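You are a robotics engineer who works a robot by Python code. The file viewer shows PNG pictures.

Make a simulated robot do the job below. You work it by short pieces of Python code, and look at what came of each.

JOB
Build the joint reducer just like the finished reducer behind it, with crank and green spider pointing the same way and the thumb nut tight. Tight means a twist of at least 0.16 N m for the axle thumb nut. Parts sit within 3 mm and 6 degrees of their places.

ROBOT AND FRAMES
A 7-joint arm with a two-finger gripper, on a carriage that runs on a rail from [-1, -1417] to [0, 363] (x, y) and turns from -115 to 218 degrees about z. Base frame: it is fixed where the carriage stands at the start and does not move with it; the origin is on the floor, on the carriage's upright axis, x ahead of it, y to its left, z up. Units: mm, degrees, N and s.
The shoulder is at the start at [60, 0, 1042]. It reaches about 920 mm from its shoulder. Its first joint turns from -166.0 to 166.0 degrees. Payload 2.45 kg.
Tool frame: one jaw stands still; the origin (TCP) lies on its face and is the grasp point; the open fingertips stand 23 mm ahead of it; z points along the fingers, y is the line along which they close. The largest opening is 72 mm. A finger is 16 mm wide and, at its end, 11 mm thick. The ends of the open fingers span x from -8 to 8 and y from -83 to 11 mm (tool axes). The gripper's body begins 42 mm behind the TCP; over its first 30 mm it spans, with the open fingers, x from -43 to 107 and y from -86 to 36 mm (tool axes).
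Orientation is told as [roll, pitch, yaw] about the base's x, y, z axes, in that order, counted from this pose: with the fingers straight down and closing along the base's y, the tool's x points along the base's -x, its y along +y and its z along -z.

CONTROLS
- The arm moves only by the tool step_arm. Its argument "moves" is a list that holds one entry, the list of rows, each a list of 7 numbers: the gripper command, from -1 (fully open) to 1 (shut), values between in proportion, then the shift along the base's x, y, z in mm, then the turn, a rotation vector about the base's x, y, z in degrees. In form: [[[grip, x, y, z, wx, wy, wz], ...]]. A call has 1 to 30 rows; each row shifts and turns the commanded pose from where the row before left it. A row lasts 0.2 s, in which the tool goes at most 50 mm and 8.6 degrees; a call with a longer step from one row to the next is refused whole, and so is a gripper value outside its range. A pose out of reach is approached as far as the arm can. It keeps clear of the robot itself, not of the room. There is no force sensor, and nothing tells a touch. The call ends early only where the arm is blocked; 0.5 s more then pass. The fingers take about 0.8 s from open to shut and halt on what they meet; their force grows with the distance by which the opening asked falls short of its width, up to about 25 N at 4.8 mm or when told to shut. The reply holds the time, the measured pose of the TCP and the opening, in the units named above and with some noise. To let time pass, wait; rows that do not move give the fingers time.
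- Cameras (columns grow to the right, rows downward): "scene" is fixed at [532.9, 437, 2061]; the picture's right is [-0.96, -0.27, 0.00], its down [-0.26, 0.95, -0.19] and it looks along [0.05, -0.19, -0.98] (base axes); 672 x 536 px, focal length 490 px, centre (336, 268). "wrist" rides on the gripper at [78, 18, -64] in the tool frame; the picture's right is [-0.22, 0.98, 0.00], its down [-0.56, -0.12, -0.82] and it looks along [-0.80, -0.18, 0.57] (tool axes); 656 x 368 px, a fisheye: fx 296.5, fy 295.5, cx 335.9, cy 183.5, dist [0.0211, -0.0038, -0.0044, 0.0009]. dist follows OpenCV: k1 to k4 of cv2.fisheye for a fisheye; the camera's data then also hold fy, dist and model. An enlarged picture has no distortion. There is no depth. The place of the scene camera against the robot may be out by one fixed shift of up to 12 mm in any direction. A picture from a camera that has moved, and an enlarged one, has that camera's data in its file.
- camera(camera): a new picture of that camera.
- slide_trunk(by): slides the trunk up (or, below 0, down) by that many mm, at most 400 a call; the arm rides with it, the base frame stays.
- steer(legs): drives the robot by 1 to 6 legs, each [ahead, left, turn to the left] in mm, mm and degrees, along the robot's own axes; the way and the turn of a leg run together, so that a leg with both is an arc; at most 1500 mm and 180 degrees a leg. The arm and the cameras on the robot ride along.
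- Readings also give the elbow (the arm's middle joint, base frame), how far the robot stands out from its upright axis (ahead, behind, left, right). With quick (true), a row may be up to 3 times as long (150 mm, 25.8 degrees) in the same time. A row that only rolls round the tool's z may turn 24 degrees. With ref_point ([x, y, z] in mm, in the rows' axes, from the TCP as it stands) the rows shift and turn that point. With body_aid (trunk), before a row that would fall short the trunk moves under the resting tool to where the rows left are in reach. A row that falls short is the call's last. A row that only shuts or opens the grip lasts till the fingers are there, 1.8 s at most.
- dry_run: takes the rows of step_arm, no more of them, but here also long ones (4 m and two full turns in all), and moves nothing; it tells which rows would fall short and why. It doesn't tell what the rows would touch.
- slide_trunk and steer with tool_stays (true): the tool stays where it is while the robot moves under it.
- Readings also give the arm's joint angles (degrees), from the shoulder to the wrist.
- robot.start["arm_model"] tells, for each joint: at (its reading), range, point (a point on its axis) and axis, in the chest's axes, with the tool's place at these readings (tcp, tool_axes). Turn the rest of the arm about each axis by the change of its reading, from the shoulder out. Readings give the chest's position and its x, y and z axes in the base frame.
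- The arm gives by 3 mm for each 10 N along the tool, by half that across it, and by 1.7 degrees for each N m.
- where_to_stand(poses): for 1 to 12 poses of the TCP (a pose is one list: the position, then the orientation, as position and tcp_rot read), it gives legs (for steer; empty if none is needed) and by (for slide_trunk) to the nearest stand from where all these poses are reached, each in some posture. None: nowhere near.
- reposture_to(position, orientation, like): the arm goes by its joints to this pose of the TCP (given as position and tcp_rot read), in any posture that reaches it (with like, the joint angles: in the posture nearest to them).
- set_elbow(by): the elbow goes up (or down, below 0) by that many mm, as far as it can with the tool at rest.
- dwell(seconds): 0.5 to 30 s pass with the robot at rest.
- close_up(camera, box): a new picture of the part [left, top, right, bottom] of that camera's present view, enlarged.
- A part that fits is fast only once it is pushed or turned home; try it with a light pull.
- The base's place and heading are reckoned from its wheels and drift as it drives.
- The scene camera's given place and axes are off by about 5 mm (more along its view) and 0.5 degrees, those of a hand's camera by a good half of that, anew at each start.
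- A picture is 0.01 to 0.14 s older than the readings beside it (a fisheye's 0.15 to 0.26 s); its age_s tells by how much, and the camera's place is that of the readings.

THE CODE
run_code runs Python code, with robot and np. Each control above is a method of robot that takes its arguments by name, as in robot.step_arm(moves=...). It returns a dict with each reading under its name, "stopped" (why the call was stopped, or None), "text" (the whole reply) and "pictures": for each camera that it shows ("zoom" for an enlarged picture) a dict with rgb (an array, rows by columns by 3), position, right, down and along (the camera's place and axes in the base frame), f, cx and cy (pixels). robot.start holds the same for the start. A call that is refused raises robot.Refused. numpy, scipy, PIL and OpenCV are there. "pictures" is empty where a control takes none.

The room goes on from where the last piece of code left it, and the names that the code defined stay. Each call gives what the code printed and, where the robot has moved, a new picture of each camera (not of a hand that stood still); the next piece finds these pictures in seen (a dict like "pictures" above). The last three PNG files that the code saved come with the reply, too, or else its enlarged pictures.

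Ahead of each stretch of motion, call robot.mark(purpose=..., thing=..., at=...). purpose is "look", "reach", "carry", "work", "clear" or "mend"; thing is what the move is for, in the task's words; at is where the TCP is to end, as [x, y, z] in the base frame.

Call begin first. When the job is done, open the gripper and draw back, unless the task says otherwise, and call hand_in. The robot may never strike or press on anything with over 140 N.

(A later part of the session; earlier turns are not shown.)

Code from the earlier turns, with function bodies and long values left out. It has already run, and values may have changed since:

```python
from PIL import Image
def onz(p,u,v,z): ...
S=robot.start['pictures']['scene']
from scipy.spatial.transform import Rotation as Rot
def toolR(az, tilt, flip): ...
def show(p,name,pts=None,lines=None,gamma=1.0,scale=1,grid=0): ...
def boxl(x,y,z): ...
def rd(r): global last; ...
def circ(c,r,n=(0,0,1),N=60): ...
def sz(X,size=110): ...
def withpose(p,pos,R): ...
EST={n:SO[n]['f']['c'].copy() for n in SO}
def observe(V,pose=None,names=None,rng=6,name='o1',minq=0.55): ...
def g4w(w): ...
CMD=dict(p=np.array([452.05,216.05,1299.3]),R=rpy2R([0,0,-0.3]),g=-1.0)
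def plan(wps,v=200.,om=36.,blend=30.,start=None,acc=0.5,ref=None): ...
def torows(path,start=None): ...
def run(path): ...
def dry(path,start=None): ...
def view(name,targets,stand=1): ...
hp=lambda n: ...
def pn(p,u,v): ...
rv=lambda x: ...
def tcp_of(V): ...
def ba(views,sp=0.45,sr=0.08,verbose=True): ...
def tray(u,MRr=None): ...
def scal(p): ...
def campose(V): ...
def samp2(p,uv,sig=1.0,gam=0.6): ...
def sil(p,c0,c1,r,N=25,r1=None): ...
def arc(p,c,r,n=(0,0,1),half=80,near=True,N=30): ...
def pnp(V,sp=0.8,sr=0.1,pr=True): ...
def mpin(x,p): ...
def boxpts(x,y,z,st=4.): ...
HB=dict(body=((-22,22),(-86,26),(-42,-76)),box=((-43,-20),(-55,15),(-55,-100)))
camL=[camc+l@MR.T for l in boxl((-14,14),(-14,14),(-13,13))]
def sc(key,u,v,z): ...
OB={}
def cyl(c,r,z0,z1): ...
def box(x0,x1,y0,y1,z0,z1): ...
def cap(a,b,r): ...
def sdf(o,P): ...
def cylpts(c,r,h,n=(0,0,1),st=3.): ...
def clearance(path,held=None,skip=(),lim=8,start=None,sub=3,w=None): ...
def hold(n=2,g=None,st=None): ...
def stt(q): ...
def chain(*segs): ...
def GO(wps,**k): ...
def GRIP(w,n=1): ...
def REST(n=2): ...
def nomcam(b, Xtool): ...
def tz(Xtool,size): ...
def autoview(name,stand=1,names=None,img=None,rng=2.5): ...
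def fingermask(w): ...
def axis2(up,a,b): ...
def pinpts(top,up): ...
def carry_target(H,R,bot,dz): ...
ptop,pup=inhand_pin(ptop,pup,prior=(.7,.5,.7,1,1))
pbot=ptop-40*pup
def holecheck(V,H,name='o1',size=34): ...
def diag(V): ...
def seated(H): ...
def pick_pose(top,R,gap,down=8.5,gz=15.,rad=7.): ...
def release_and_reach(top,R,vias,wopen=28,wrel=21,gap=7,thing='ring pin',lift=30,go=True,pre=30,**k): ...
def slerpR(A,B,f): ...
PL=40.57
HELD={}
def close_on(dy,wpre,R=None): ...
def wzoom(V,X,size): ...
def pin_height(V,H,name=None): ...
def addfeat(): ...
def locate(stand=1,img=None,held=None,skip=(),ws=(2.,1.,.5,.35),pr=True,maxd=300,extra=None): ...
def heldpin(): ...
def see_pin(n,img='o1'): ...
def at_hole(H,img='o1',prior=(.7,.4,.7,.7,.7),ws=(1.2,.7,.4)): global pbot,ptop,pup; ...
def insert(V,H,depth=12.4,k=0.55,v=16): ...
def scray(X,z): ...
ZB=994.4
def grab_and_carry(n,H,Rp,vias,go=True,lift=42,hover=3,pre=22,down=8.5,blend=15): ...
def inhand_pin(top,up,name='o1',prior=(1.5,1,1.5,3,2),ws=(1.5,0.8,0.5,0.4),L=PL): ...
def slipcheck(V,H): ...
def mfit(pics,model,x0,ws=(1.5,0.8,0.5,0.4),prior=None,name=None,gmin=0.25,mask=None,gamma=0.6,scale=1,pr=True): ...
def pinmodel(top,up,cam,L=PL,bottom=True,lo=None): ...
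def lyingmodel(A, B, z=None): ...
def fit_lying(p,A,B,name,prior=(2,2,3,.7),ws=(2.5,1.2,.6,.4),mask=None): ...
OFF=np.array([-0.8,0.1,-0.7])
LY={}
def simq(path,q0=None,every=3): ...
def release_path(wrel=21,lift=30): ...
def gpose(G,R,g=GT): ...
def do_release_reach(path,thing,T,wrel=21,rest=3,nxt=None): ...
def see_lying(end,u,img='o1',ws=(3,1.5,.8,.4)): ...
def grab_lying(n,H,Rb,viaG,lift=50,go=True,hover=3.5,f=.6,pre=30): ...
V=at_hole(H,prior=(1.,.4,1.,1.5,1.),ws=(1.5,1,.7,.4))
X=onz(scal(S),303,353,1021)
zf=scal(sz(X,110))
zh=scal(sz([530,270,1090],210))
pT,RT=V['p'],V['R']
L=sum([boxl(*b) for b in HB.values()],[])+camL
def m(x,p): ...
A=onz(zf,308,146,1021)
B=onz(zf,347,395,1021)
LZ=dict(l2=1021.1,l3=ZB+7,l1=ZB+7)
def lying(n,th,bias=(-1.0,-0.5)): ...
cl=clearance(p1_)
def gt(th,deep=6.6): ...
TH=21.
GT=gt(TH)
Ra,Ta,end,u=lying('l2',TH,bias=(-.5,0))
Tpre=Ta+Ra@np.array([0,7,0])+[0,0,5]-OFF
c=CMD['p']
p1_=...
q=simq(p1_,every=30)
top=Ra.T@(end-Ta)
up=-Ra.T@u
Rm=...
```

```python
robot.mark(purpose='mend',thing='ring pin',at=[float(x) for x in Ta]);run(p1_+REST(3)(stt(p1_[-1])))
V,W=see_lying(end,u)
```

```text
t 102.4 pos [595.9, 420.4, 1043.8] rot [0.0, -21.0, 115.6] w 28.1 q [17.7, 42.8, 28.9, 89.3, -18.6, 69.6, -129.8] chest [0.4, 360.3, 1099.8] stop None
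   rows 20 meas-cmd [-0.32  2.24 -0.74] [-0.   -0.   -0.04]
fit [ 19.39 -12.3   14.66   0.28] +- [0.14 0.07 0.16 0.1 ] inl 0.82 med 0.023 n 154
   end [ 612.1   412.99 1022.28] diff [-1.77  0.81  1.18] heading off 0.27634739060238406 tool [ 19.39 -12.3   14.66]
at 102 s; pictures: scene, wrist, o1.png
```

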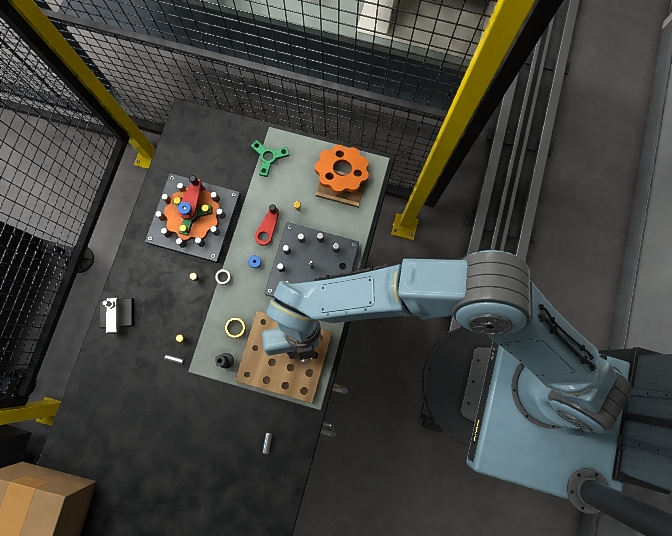

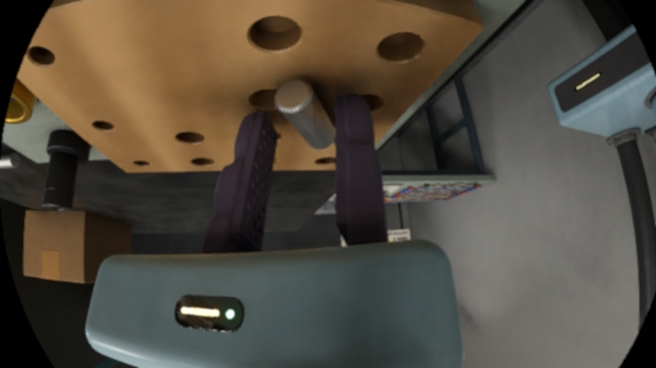

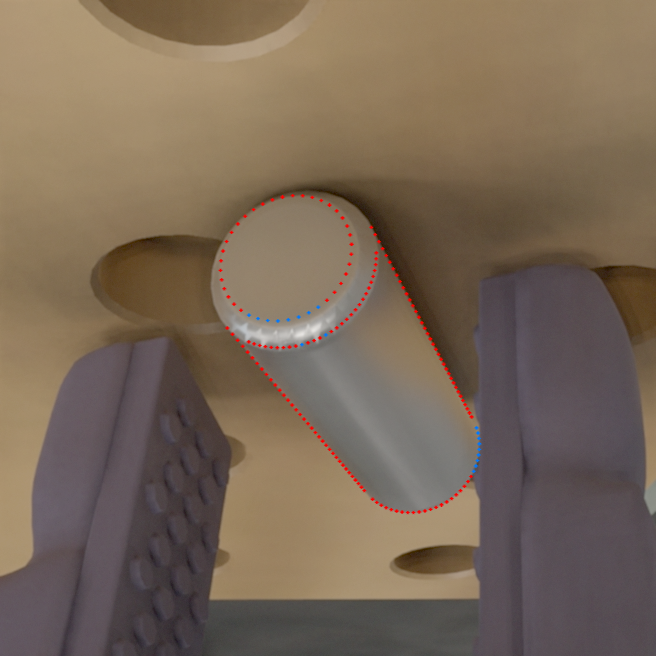

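```python
def lying_here(img='o1',ws=(1.2,.7,.4),prior=(1.2,1.2,1.2,1.5,.3)):
    top,up=HELD['top'],HELD['up'];side=np.array([0,1.,0]);nn=np.cross(up,side);z=tz(top-up*PL/2,52)
    def ax(x): v=up+np.radians(x[3])*side+np.radians(x[4])*nn;return v/np.linalg.norm(v)
    def m(x,p):
        n=ax(x);c=x[:3]+n*PL/2;return sil(p,c-2*n,c-(PL-2)*n,7.,N=36)+[arc(p,c-(PL-1.27)*n,7.,n,half=75),circ(c,5.4,n,N=40),circ(c-1.27*n,7.,n,N=50)]
    x=mfit(z,m,np.r_[top-up*PL/2,0,0],ws=ws,prior=prior,name=img,mask=fingermask(last['width']),gamma=.5)
    n=ax(x);HELD.update(top=x[:3]+n*PL/2,up=n);print('   centre',x[:3],'wanted',GT,'lean %.1f'%np.degrees(np.arctan2(-n[2],n[0])),'up',n);return x[:3]
def settle_on(gap=1.0,w=19):
    sh=HELD['top']-HELD['up']*PL/2-(GT-[0,gap,0]);R=CMD['R'];print('shift',R@sh)
    run(chain(GO([(CMD['p']+R@sh,R,w)],v=18,acc=.3),REST(2)));HELD['top']=HELD['top']-sh
settle_on();cen=lying_here()
```

```text
shift [ 3.51  2.38 -2.89]
t 103.5 pos [598.3, 422.0, 1042.9] rot [-0.1, -21.0, 115.6] w 19.5 q [17.3, 43.2, 28.8, 88.7, -18.7, 69.7, -129.6] chest [0.3, 360.3, 1099.8] stop None
   rows 5 meas-cmd [-1.43  1.46  1.25] [ 0.04 -0.08 -0.08]
fit [-0.07 -8.96 20.87 -0.   -0.24] +- [0.15 0.07 0.19 0.14 0.15] inl 0.86 med 0.031 n 162
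   centre [-0.07 -8.96 20.87] wanted [ 0. -7. 19.] lean 21.2 up [ 0.93 -0.01 -0.36]
at 104 s; pictures: scene, wrist, o1.png
```

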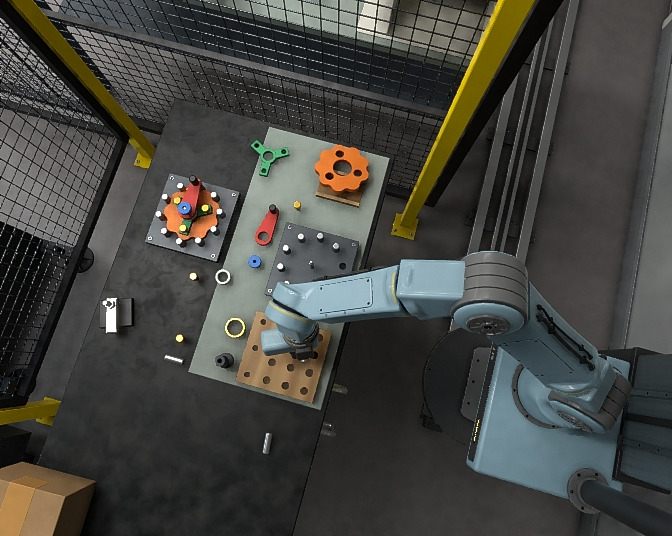

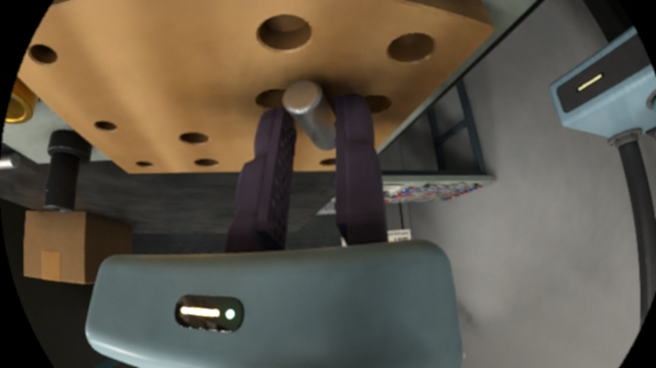

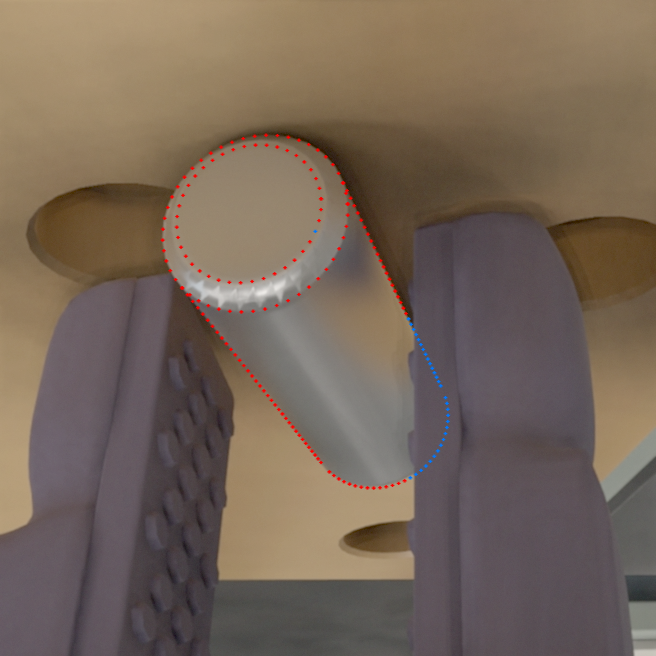

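```python
c0=cen.copy();R=CMD['R']
run(chain(GO([(CMD['p']+[0,0,-1.5]+R@np.array([0,-1.0,0]),R)],v=10,acc=.3),REST(2)))
HELD['top']=HELD['top']-R.T@np.array([0,0,-.7])+[0,1,0]
cen=lying_here();print('moved',R@(c0-cen))
zt=tz([5,-5,22],30);show(zt,'o2',gamma=.5,lines=boxl((-8,8),(0,11),(23,10))+boxl((-8,8),(-19.5,-30.5),(23,10)))
```

```text
t 104.6 pos [599.3, 421.7, 1042.6] rot [0.0, -21.0, 115.6] w 19.5 q [17.3, 43.3, 28.8, 88.6, -18.8, 69.8, -129.6] chest [-0.0, 360.2, 1099.8] stop None
   rows 5 meas-cmd [-1.33  0.72  2.45] [-0.   -0.   -0.04]
fit [-0.49 -9.   20.27  0.07 -0.13] +- [0.15 0.07 0.17 0.13 0.13] inl 0.88 med 0.029 n 161
   centre [-0.49 -9.   20.27] wanted [ 0. -7. 19.] lean 21.4 up [ 0.93 -0.   -0.36]
moved [ 0.04 -0.18 -0.7 ]
at 105 s; pictures: scene, wrist, o1.png, o2.png
```

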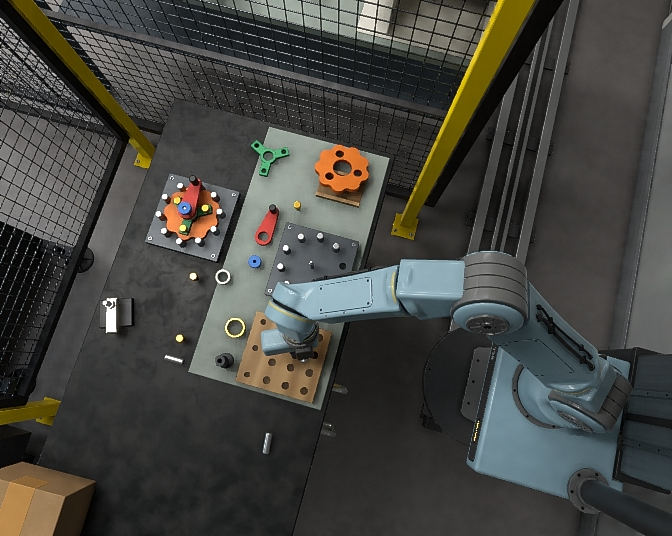

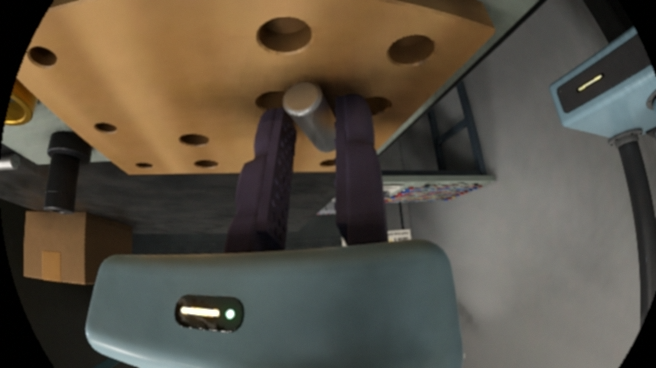

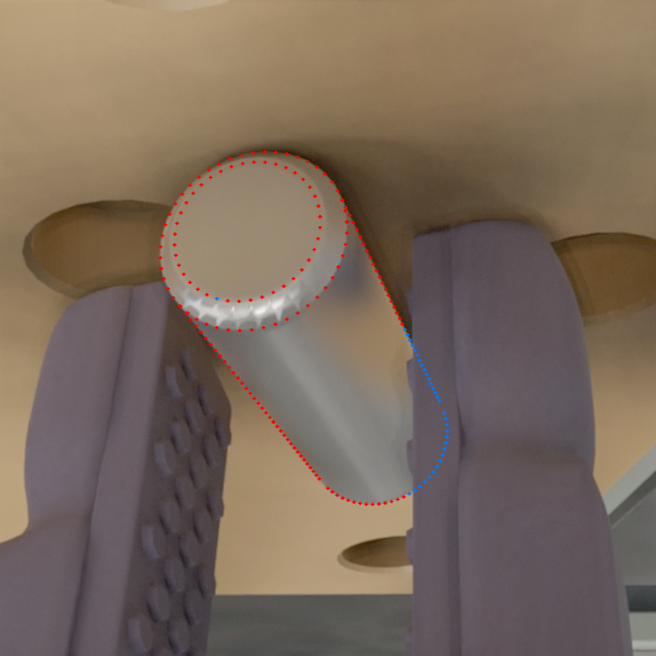

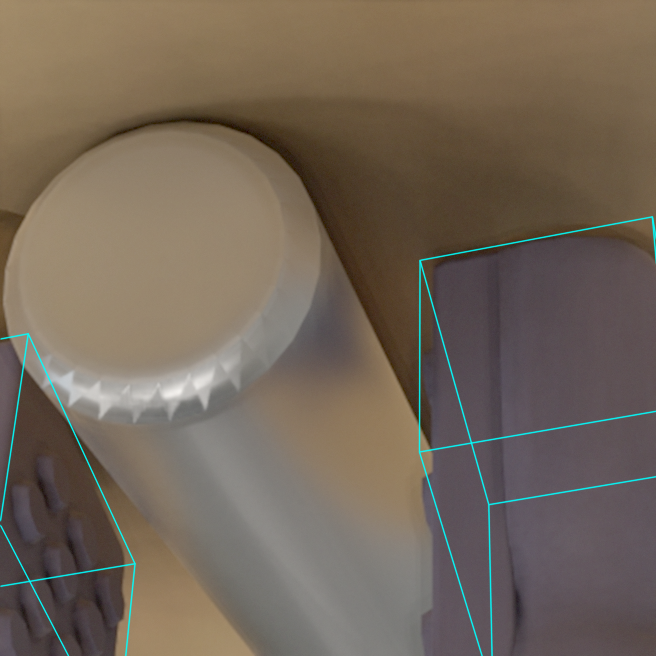

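```python
R=CMD['R']
run(chain(GO([(CMD['p']+[0,0,2.4],R)],v=12,acc=.2),REST(1),GRIP(0),REST(1)))
HELD['top']=HELD['top']+[0.3,2.1,0.5]
cen=lying_here(img='o2')
run(chain(GO([(CMD['p']+[0,0,15],R)],v=50,acc=.4),REST(3)))
cen=lying_here(img='o1')
```

```text
t 106.1 pos [599.3, 421.3, 1042.9] rot [-0.1, -21.0, 115.6] w 12.7 q [17.4, 43.2, 28.8, 88.6, -18.8, 69.8, -129.6] chest [0.3, 360.3, 1099.8] stop None
   rows 6 meas-cmd [-1.33  0.32  0.35] [ 0.04 -0.08 -0.08]
fit [-0.66 -6.84 21.4   0.12 -0.1 ] +- [0.17 0.08 0.21 0.15 0.14] inl 0.83 med 0.038 n 149
   centre [-0.66 -6.84 21.4 ] wanted [ 0. -7. 19.] lean 21.5 up [ 0.93 -0.   -0.37]
t 107.6 pos [600.4, 422.1, 1057.8] rot [0.0, -21.0, 115.7] w 12.7 q [17.4, 42.1, 29.1, 87.7, -19.3, 72.2, -130.1] chest [0.4, 360.3, 1099.8] stop None
   rows 7 meas-cmd [-0.23  1.12  0.25] [-0.    0.    0.06]
fit [-0.86 -6.94 21.74  0.05  0.08] +- [0.16 0.09 0.23 0.17 0.17] inl 0.86 med 0.029 n 149
   centre [-0.86 -6.94 21.74] wanted [ 0. -7. 19.] lean 21.4 up [ 0.93 -0.   -0.36]
at 108 s; pictures: scene, wrist, o2.png, o1.png
```

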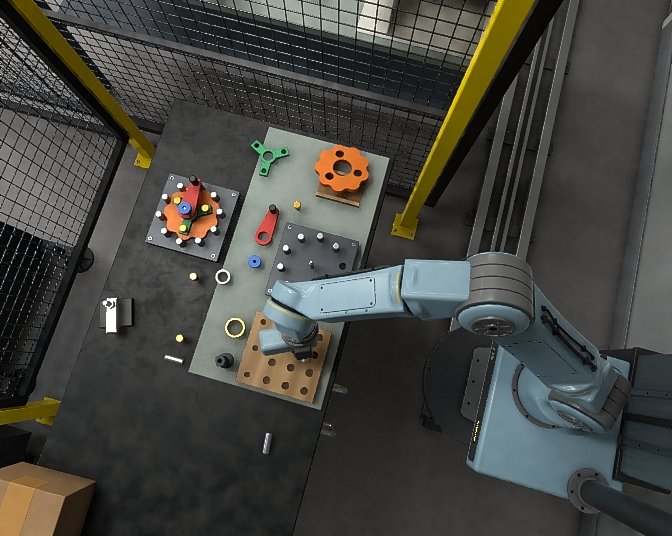

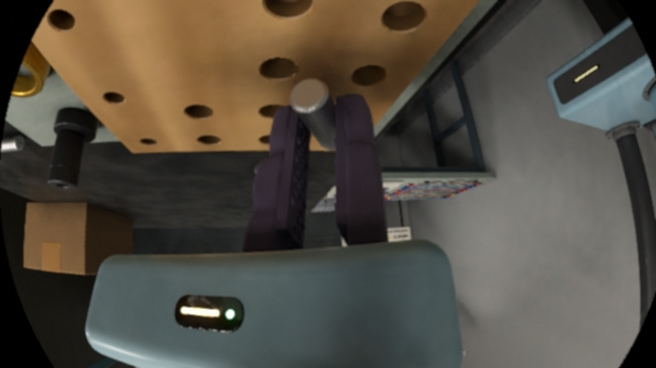

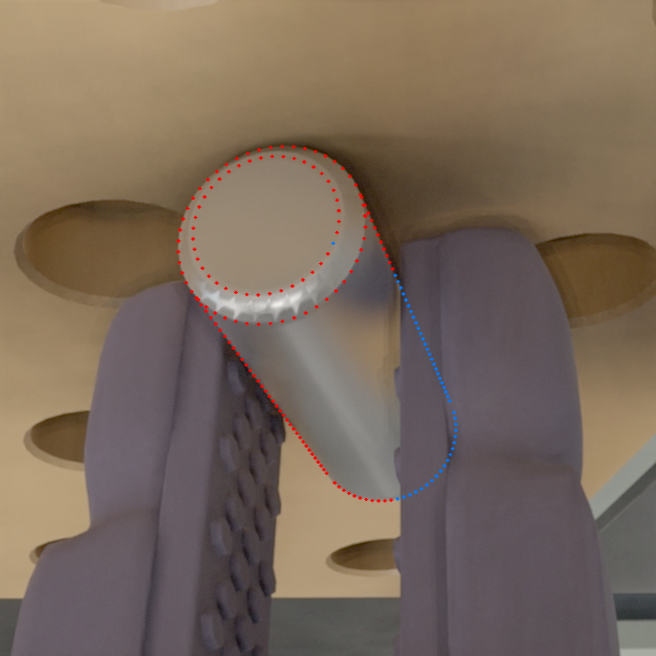

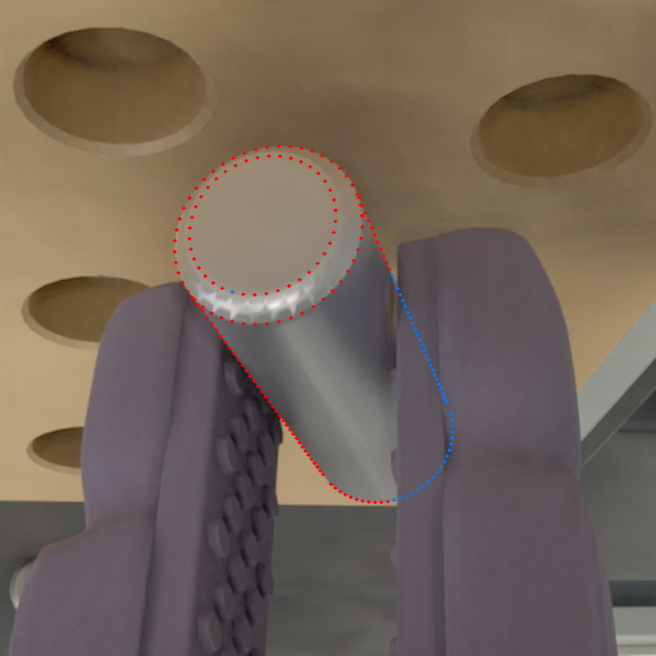

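```python
za=tz([5,-7,20],44)
rd(robot.dwell(seconds=2))
zb=tz([5,-7,20],44)
cen=lying_here(img='o1',ws=(.6,.4))
print(za['cx'],za['cy'],zb['cx'],zb['cy'],za['f'],zb['f'])
Image.fromarray(np.clip(128+3*(zb['rgb'].astype(int)-za['rgb']),0,255).astype(np.uint8)).save('o2.png')
```

```text
t 109.6 pos [600.4, 422.1, 1057.7] rot [0.0, -21.1, 115.7] w 12.7 q [17.4, 42.1, 29.1, 87.7, -19.3, 72.2, -130.1] chest [0.4, 360.3, 1099.8] stop None
fit [-0.87 -6.92 21.69  0.01  0.04] +- [0.16 0.09 0.22 0.16 0.16] inl 0.85 med 0.027 n 149
   centre [-0.87 -6.92 21.69] wanted [ 0. -7. 19.] lean 21.3 up [ 0.93 -0.   -0.36]
430.8 741.1 430.8 741.1 1552.1 1552.1
at 110 s; pictures: scene, wrist, o1.png, o2.png
```

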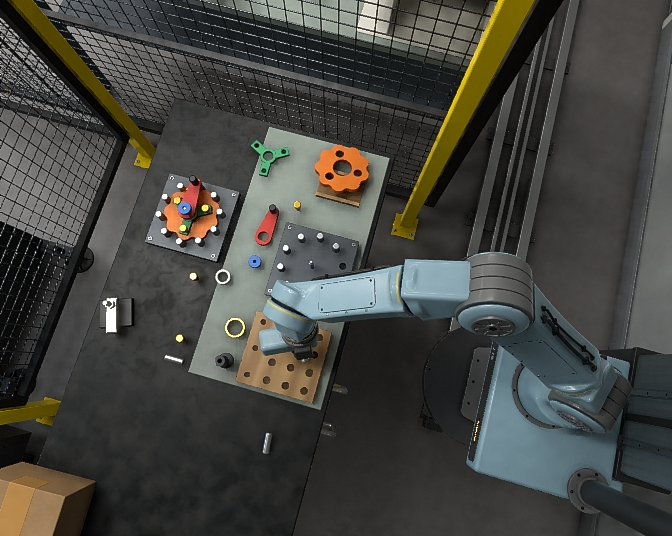

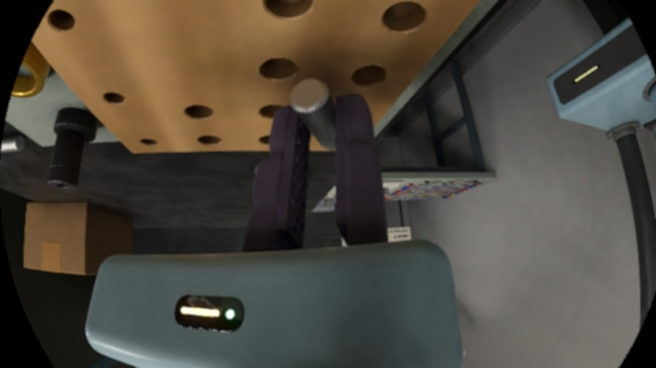

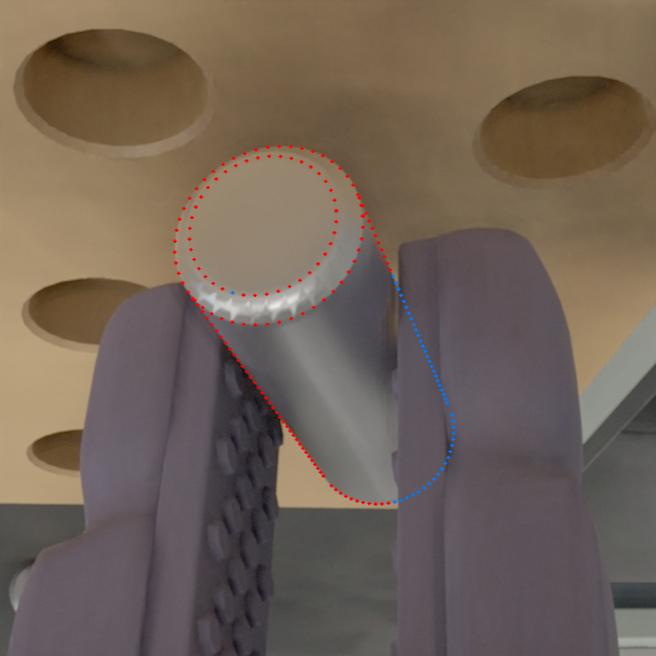

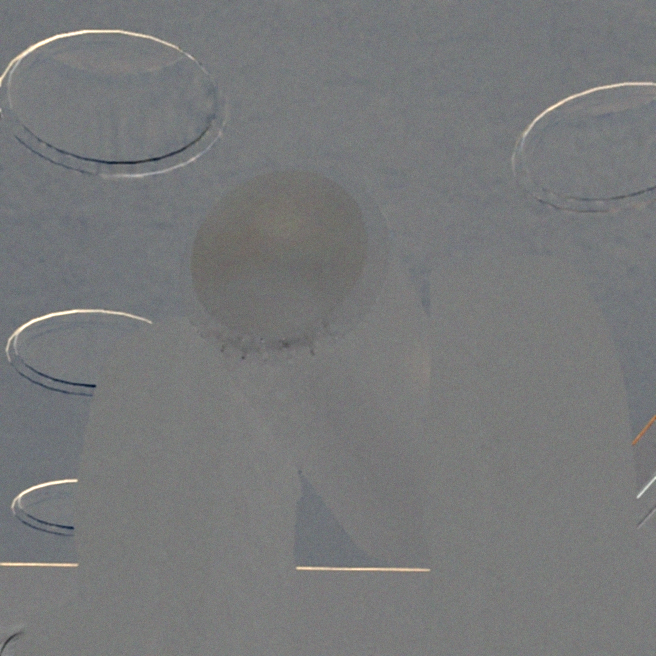

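```python
def carry_lying(n,H,az,viaG,lift=22,go=True,hover=3.,f=.55,pre=22,v=120,om=30):
    t,u=HELD['top'].copy(),HELD['up'].copy();R=CMD['R'];Rb=toolR(az,90-TH,180)
    w=Rb@u;Rb=Rot.from_rotvec(np.cross(w,[0,0,1.])).as_matrix()@Rb
    T=carry_target(EST[H],Rb,t-PL*u,hover)-OFF;Rm=slerpR(R,Rb,f)
    b=plan([(CMD['p']+[0,0,lift],R,None,16),(gpose(viaG,Rm,GT),Rm,None,60),(T+[0,0,pre],Rb,None,14),(T,Rb)],v=v,acc=.9,om=om,ref=GT);b+=REST(3)(stt(b[-1]))
    cl=clearance(b,held=pinpts(t,u),w=13.4,skip=(n,));dry(b)
    assert all(q[0]>2.5 for k,q in cl.items() if k[1] not in('table','plate','mat'))
    if go:
        OB.pop(n);robot.mark(purpose='carry',thing='ring pin',at=[float(x) for x in T-[0,0,8+hover]]);run(b)
def at_hole2(H):
    global ptop,pup,pbot
    assert last['width']>10,'lost'
    lying_here(prior=(.5,.3,.5,.5,1.),ws=(1,.6,.4));ptop,pup=HELD['top'],HELD['up'];pbot=ptop-PL*pup
    V=locate(img='o2',held=heldpin())
    print('pin bottom - hole',V['p']+V['R']@pbot-EST[H],'lean',V['R']@pup*57.3,'| by cmd',CMD['p']+CMD['R']@pbot-EST[H]+OFF);return V
OFF=np.array([-1.6,-0.2,-0.8])
H='h198';carry_lying('l2',H,-38,[565,335,1085])
V=at_hole2(H)
```

```text
clear(25 rows): {'held-plate': (4.4, 24)}
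dry: every row is in reach
t 114.7 pos [555.1, 240.2, 1050.7] rot [0.3, 68.5, 142.2] w 12.7 q [-9.6, 33.0, -14.4, 134.3, -159.6, 62.1, -18.8] chest [-0.4, 360.9, 1100.9] stop None
   rows 25 meas-cmd [-0.4   1.35 -0.06] [-0.01  0.22 -0.08]
fit [-1.19 -6.85 21.72 -0.27  1.2 ] +- [0.15 0.09 0.21 0.2  0.31] inl 0.87 med 0.046 n 147
   centre [-1.19 -6.85 21.72] wanted [ 0. -7. 19.] lean 20.1 up [ 0.94 -0.01 -0.34]
fit [-0.75  0.21 -0.15] +- [0.03 0.01 0.03] inl 0.89 med 0.057 n 468
    ['h18', 'h54', 'h90', 'h126', 'h234', 'h270', 'h306', 'h342', 's0', 'q0', 'axle'] true-cmd [-2.16  0.48 -0.81] read-true [1.24 0.56 1.19]
pin bottom - hole [-1.18  0.83  2.62] lean [ 1.31 -0.51 57.28] | by cmd [-0.51  0.18  2.7 ]
at 115 s; pictures: scene, wrist, o1.png, o2.png
```

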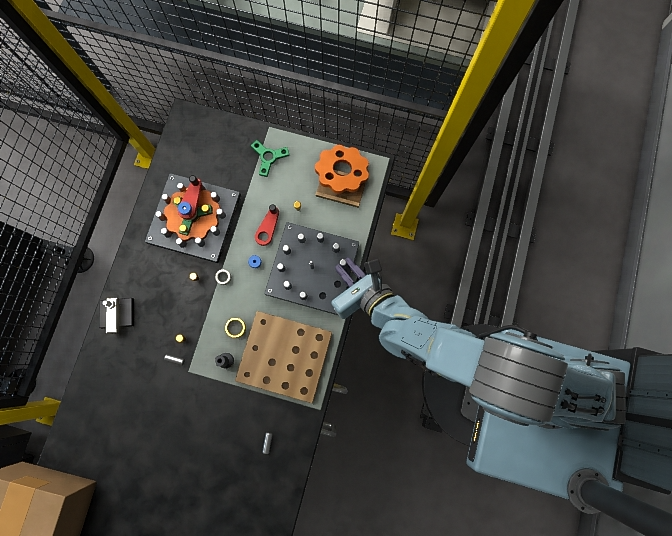

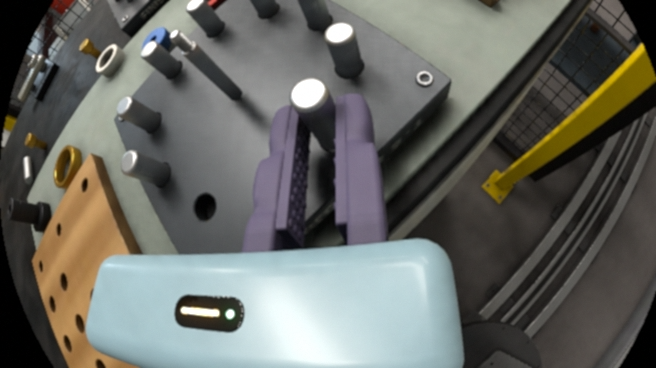

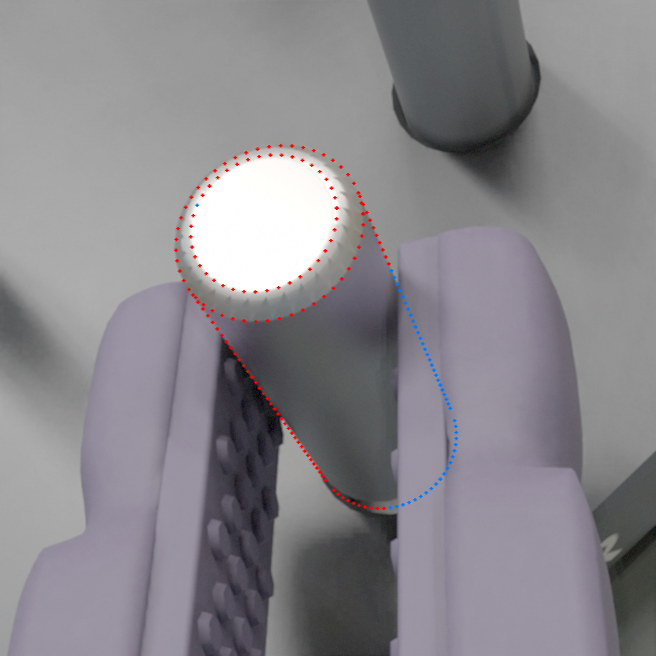

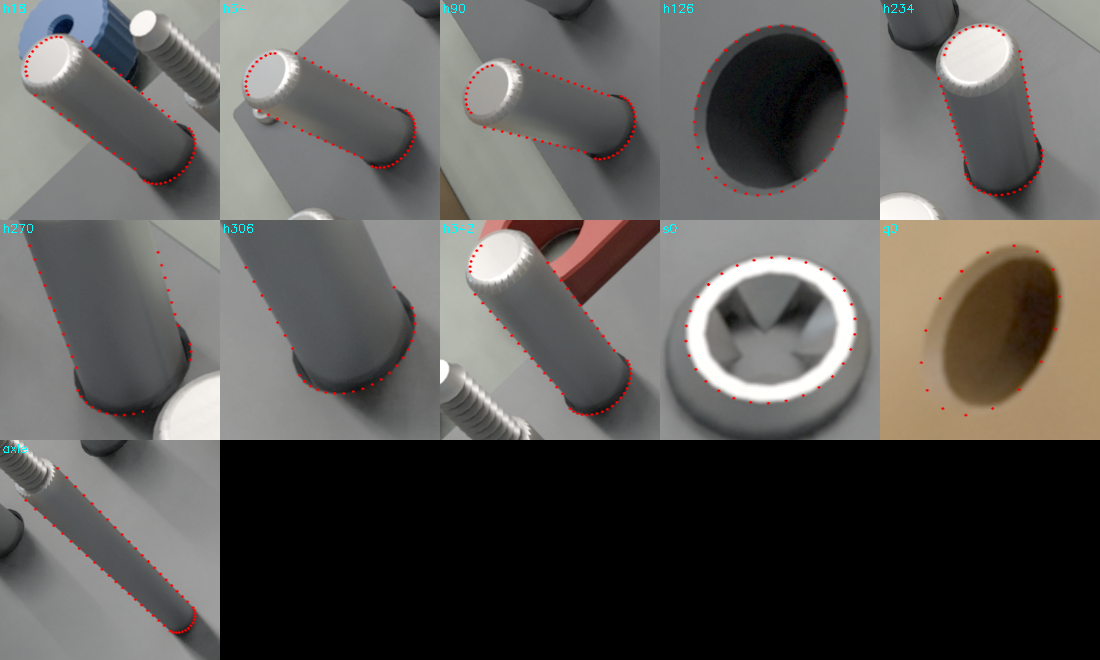

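```python
def set_held(cen,lean):
    global ptop,pup,pbot
    pup=np.array([np.cos(np.radians(lean)),-0.003,-np.sin(np.radians(lean))]);ptop=np.array(cen)+pup*PL/2;pbot=ptop-PL*pup;HELD.update(top=ptop,up=pup)
set_held([-0.9,-6.9,21.7],21.2)
def insert2(V,H,depth=9.,k=0.6,v=12):
    e=V['p']+V['R']@pbot-EST[H];ec=CMD['p']+CMD['R']@pbot-EST[H]+OFF
    lat=-(k*e+(1-k)*ec);lat[2]=0;h=k*e[2]+(1-k)*ec[2]
    c=CMD['p']+lat;print('   lateral',lat)
    pa=chain(GO([(c+[0,0,-max(h-0.3,0.3)],CMD['R'],None,0.6),(c+[0,0,-h-depth],CMD['R'])],v=v,acc=.4),REST(2))
    cl=clearance(pa,w=13);assert all(q[0]>2 for q in cl.values())
    run(pa);V=locate(held=heldpin(),skip=(H,));slipcheck(V,H);return V
V=insert2(V,H)
```

```text
lateral [ 0.49 -0.36  0.  ]
clear(9 rows): {'ffix-plate': (5.0, 6), 'fmov-plate': (5.0, 6), 'dbox-plate': (5.3, 8)}
t 116.6 pos [555.0, 238.1, 1039.3] rot [0.2, 68.5, 142.1] w 12.7 q [-9.2, 34.8, -14.2, 134.3, -160.9, 63.7, -17.7] chest [-0.4, 360.9, 1100.9] stop None
   rows 9 meas-cmd [-0.99 -0.39  0.46] [ 0.01  0.2  -0.09]
fit [-0.67 -0.26  0.33] +- [0.03 0.01 0.03] inl 0.88 med 0.063 n 411
    ['h18', 'h54', 'h90', 'h126', 'h234', 'h342', 's0', 'q0', 'q1', 'axle'] true-cmd [-2.25 -0.14 -0.46] read-true [0.99 0.88 0.59]
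slip [0.06 0.01 0.22] [0.18 0.15] pin top - hole [ 0.08 -0.47 31.88]
at 117 s; pictures: scene, wrist, o1.png
```

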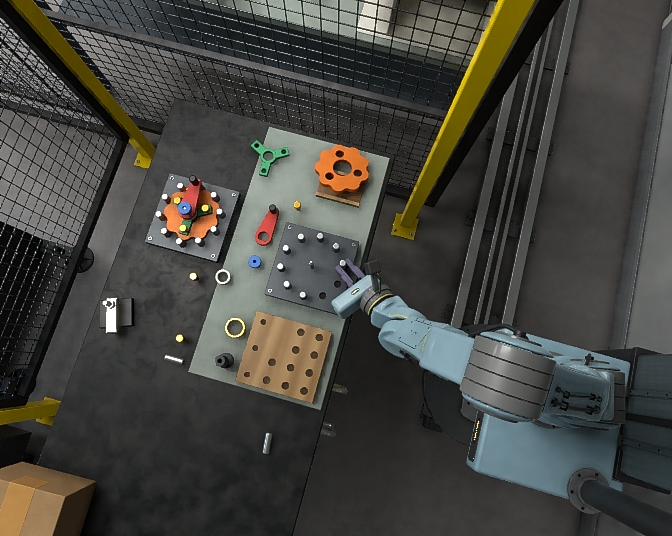

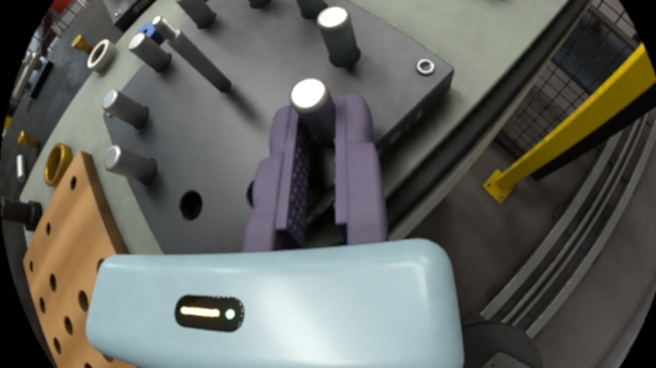

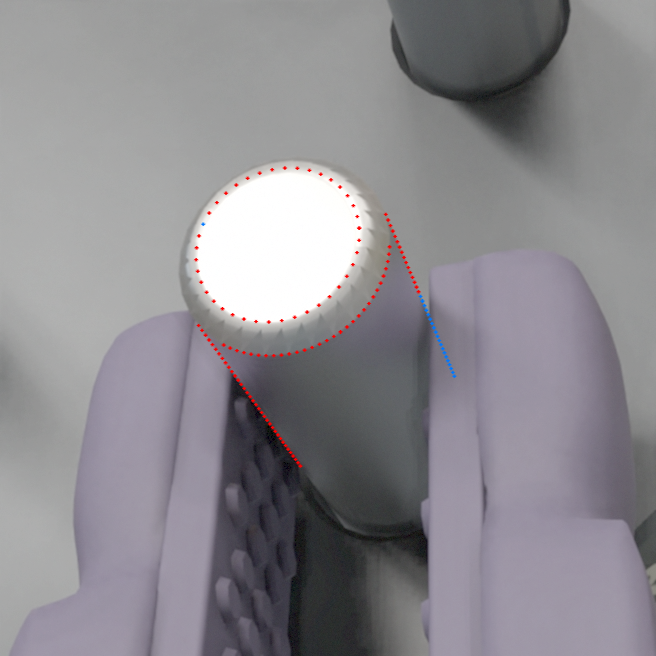

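```python
seated('h198')
GT=np.array([0.,-7,20.8]);TH=21.;OFF=np.array([-1.2,0.8,-0.8])
Ra,Ta,end,u=lying('l3',TH,bias=(-1.,-0.5))
Tpre=Ta+Ra@np.array([0,6,0])+[0,0,4]-OFF
def withdraw(wrel=21):
    c=CMD['p'];R_=CMD['R'];side=R_@np.array([0,2.,0]);back=-R_[:,2]*[1,1,0]
    return [(c+side+[0,0,2]+back*2,R_,wrel,2),(c+side+[0,0,26]+back*14,R_,wrel,14)]
st0=dict(CMD,g=g4w(21));Rm=slerpR(CMD['R'],Ra,.5)
p1_=plan(withdraw()+[(gpose([575,430,1095],Rm,GT),Rm,25,70),(Tpre+[0,0,36],Ra,26,18),(Tpre,Ra,26)],start=st0,v=170,acc=.7,om=38,ref=GT)
cl=clearance(p1_,start=st0);dry(p1_)
assert all(q[0]>3 for k,q in cl.items() if k[1] not in('inh198','table','plate'))
do_release_reach(p1_,'ring pin',Ta)
V,W=see_lying(end,u)
```

```text
clear(19 rows): {'ffix-inh198': (-0.6, 0), 'ffix-l3': (4.4, 18), 'ffix-plate': (6.0, 0), 'fmov-plate': (6.1, 0), 'fmov-inh198': (6.3, 1), 'dbox-plate': (6.5, 0), 'fmov-l3': (6.6, 18), 'ffix-table': (6.9, 18), 'fmov-table': (6.9, 18)}
dry: every row is in reach
t 117.2 pos [555.0, 238.0, 1039.3] rot [0.2, 68.5, 142.1] w 20.8 q [-9.2, 34.8, -14.2, 134.3, -160.9, 63.7, -17.7] chest [-0.5, 360.9, 1100.9] stop None
   rows 1 meas-cmd [-0.99 -0.49  0.46] [ 0.01  0.2  -0.09]
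t 121.7 pos [613.6, 616.5, 1026.7] rot [-0.2, -21.0, 96.3] w 25.2 q [-1.7, 47.9, 29.9, 83.0, -16.7, 55.2, -88.2] chest [-0.5, 360.9, 1100.8] stop None
   rows 22 meas-cmd [-0.56  1.67  1.08] [ 0.02 -0.19  0.15]
fit [ 20.12 -11.65  17.8    0.25] +- [0.2  0.08 0.24 0.1 ] inl 0.88 med 0.049 n 157
   end [ 626.34  604.79 1001.28] diff [-0.91  0.54 -0.12] heading off 0.2526782221232524 tool [ 20.12 -11.65  17.8 ]
at 122 s; pictures: scene, wrist, o1.png
```

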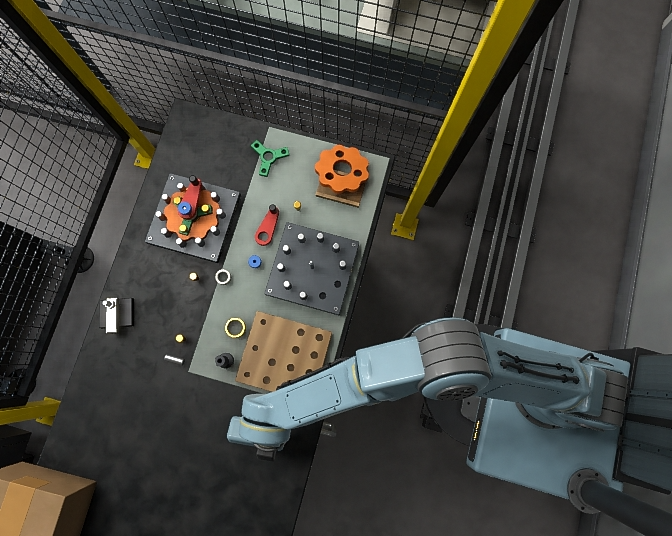

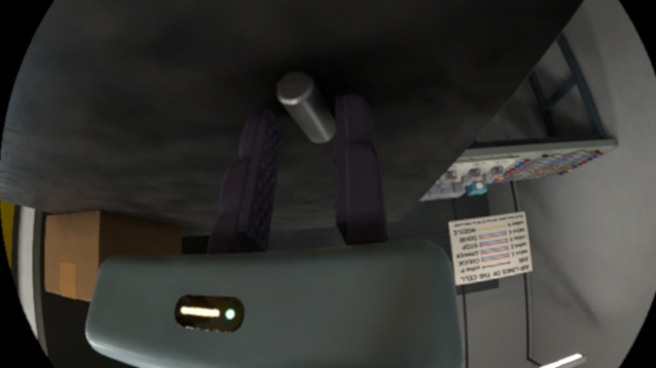

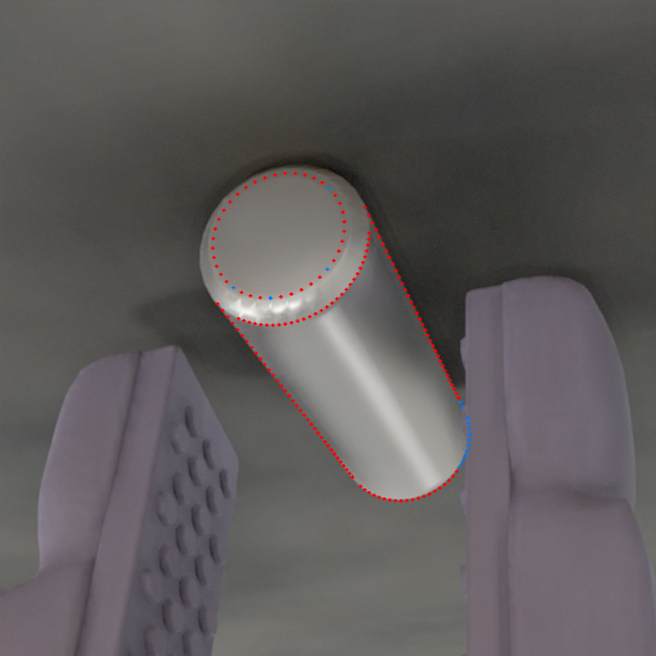

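```python
def take_lying(press=0.5,gap=0.8):
    R=CMD['R'];sh=HELD['top']-HELD['up']*PL/2-(GT-[0,gap,0]);d=R@sh;print('shift',d)
    run(chain(GO([(CMD['p']+d*[1,1,.35],R,19,1.5),(CMD['p']+d-[0,0,press],R,19)],v=16,acc=.3),REST(1),GRIP(0),REST(1)))
    HELD['top']=HELD['top']-sh+[0,gap+.1,0];up=HELD['up']*[1,0,1];cen=HELD['top']-HELD['up']*PL/2;HELD['up']=up/np.linalg.norm(up);HELD['top']=cen+HELD['up']*PL/2
    return lying_here(ws=(1.5,.8,.4))
GT=np.array([0.4,-7,20.6])
cen=take_lying()
```

```text
shift [ 3.69  1.27 -4.44]
t 123.7 pos [617.3, 616.6, 1021.4] rot [-0.1, -21.0, 96.3] w 13.1 q [-1.9, 48.7, 29.8, 82.3, -16.9, 55.2, -88.3] chest [-0.5, 360.9, 1100.8] stop None
   rows 7 meas-cmd [-0.56  0.49  0.72] [ 0.01 -0.09  0.18]
fit [ 0.07 -6.87 20.14  0.07 -0.18] +- [0.17 0.09 0.22 0.16 0.15] inl 0.78 med 0.044 n 149
   centre [ 0.07 -6.87 20.14] wanted [ 0.4 -7.  20.6] lean 21.1 up [ 0.93  0.   -0.36]
at 124 s; pictures: scene, wrist, o1.png
```

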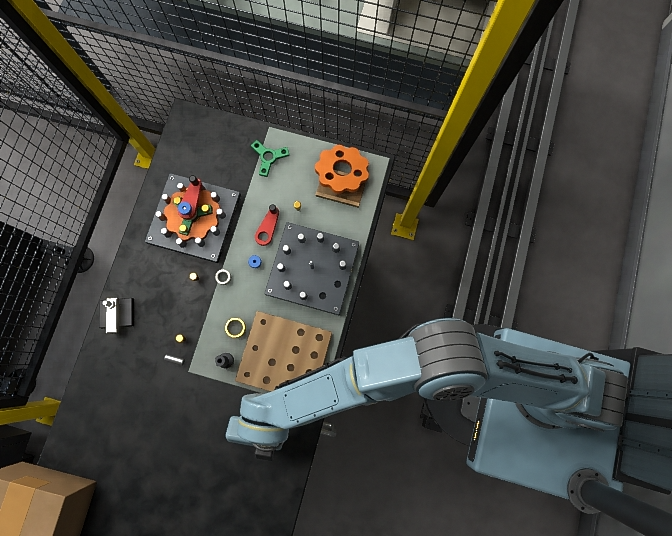

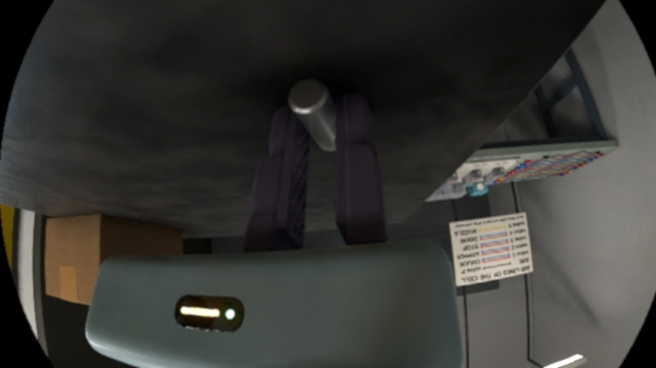

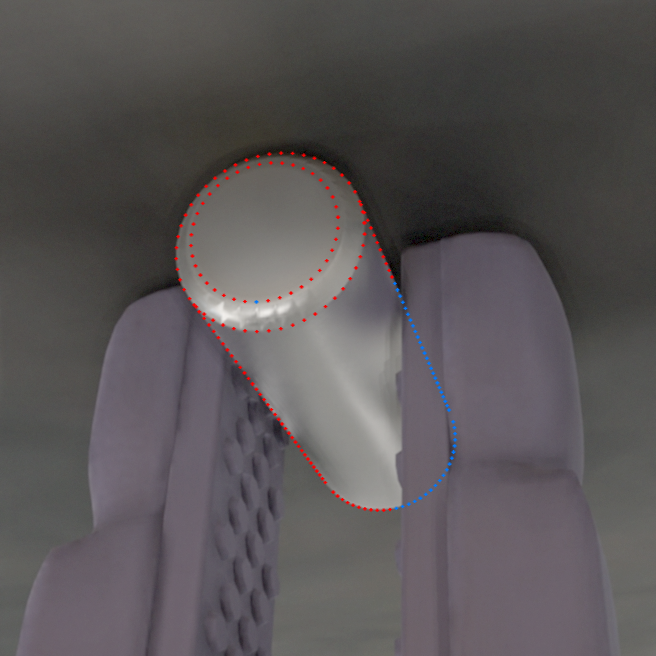

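```python
OFF=np.array([-2.0,0.0,-0.7]);H='h162';G0=(cen.copy(),np.degrees(np.arctan2(-HELD['up'][2],HELD['up'][0])))
Rb=toolR(-41,69,180);Tb=carry_target(EST[H],Rb,HELD['top']-PL*HELD['up'],-9)
cl=clearance([(Tb,Rb,g4w(21))],start=dict(p=Tb,R=Rb,g=g4w(21)),lim=12);assert all(q[0]>2.5 for q in cl.values())
carry_lying('l3',H,-41,[580,420,1085],lift=45,f=.5)
V=at_hole2(H)
```

```text
clear(1 rows): {'ffix-plate': (2.7, 0), 'fmov-plate': (2.7, 0), 'dbox-rack': (10.9, 0)}
clear(27 rows): {'held-table': (1.4, 0), 'ffix-table': (2.8, 0), 'fmov-table': (2.8, 0), 'held-plate': (4.3, 26)}
dry: every row is in reach
t 129.2 pos [556.1, 279.6, 1047.9] rot [0.4, 68.7, 139.0] w 0.3 q [-17.4, 34.0, -15.1, 132.7, -147.2, 62.1, -22.5] chest [-0.5, 360.9, 1100.8] stop None
   rows 27 meas-cmd [-1.18  0.17 -1.27] [ 0.04  0.17 -0.37]
Traceback (most recent call last):
  File "code75", line 6, in <module>
    V=at_hole2(H)
  File "code71", line 13, in at_hole2
    assert last['width']>10,'lost'
           ^^^^^^^^^^^^^^^^
AssertionError: lost
at 129 s; pictures: scene, wrist
```

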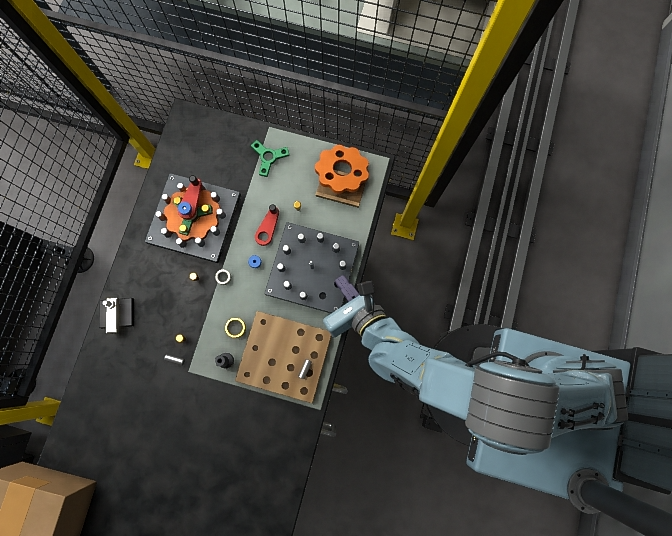

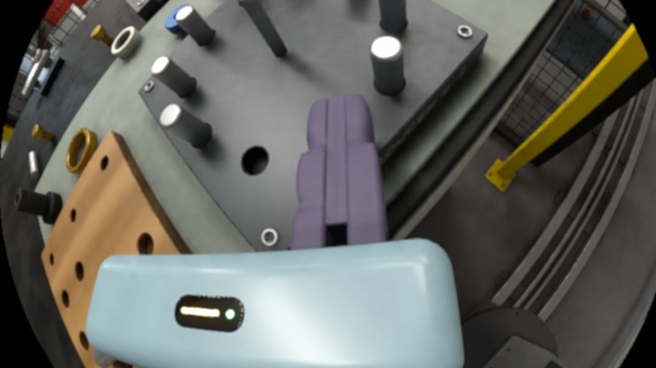

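```python
X=onz(scal(S),304,369,1021);print(X)
zf=scal(sz(X,110));show(zf,'o1',gamma=.6,grid=50)
```

```text
[ 594.02  461.67 1021.  ]
at 129 s; pictures: o1.png
```

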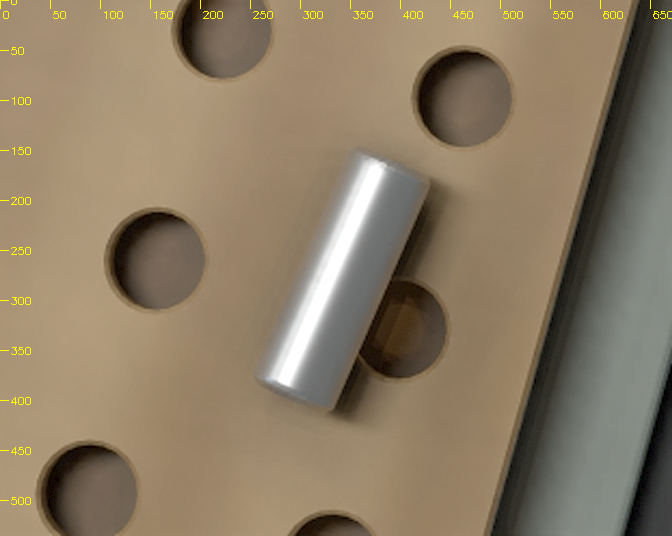

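```python
def m(x,p):
    u=np.array([np.cos(np.radians(x[2])),np.sin(np.radians(x[2])),0]);c=np.array([x[0],x[1],1021.1]);o=sil(p,c-u*(PL/2-2),c+u*(PL/2-2),7.,N=30)
    return o+[arc(p,c+s*u*(PL/2-1.27),7.,u,half=60) for s in(1,-1)]
A=onz(zf,394,163,1021);B=onz(zf,292,398,1021);c=(A+B)/2
LY['l3']=mfit(zf,m,[c[0],c[1],np.degrees(np.arctan2(*(B-A)[1::-1]))],ws=(1.5,.8,.5));LZ['l3']=1021.1
OFF=np.array([-0.8,1.2,-0.8]);GT=np.array([-0.3,-7,21.2]);TH=21.
Ra,Ta,end,u=lying('l3',TH,bias=(-1.2,0.5))
Tpre=Ta+Ra@np.array([0,6,0])+[0,0,4]-OFF
c=CMD['p'];Rm=slerpR(CMD['R'],Ra,.5)
p1_=plan([(c+[-4,4,22],CMD['R'],4,12),(gpose([570,370,1085],Rm,GT),Rm,20,60),(Tpre+[0,0,28],Ra,26,15),(Tpre,Ra,26)],v=170,acc=.7,om=38,ref=GT)
cl=clearance(p1_);dry(p1_)
assert all(q[0]>3 for q in cl.values())
robot.mark(purpose='mend',thing='ring pin',at=[float(x) for x in Ta]);run(p1_+REST(3)(stt(p1_[-1])))
V,W=see_lying(end,u)
```

```text
fit [592.   461.28  82.04] +- [0.02 0.03 0.11] inl 0.95 med 0.052 n 119
clear(19 rows): {'ffix-l3': (4.5, 18), 'fmov-l3': (6.5, 18), 'ffix-rack': (6.7, 18), 'fmov-rack': (6.7, 18)}
dry: every row is in reach
t 133.7 pos [576.3, 456.2, 1045.3] rot [0.1, -20.7, 82.1] w 25.6 q [15.5, 35.9, 27.6, 102.1, -5.4, 46.7, -92.7] chest [-0.5, 360.9, 1100.8] stop None
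   rows 22 meas-cmd [-1.33  1.62 -0.28] [-0.28  0.13  0.1 ]
fit [ 18.61 -13.32  17.54  -0.02] +- [0.16 0.07 0.18 0.1 ] inl 0.85 med 0.054 n 163
   end [ 588.37  442.63 1021.47] diff [0.38 0.94 0.37] heading off -0.01823175044724578 tool [ 18.61 -13.32  17.54]
at 134 s; pictures: scene, wrist, o1.png
```

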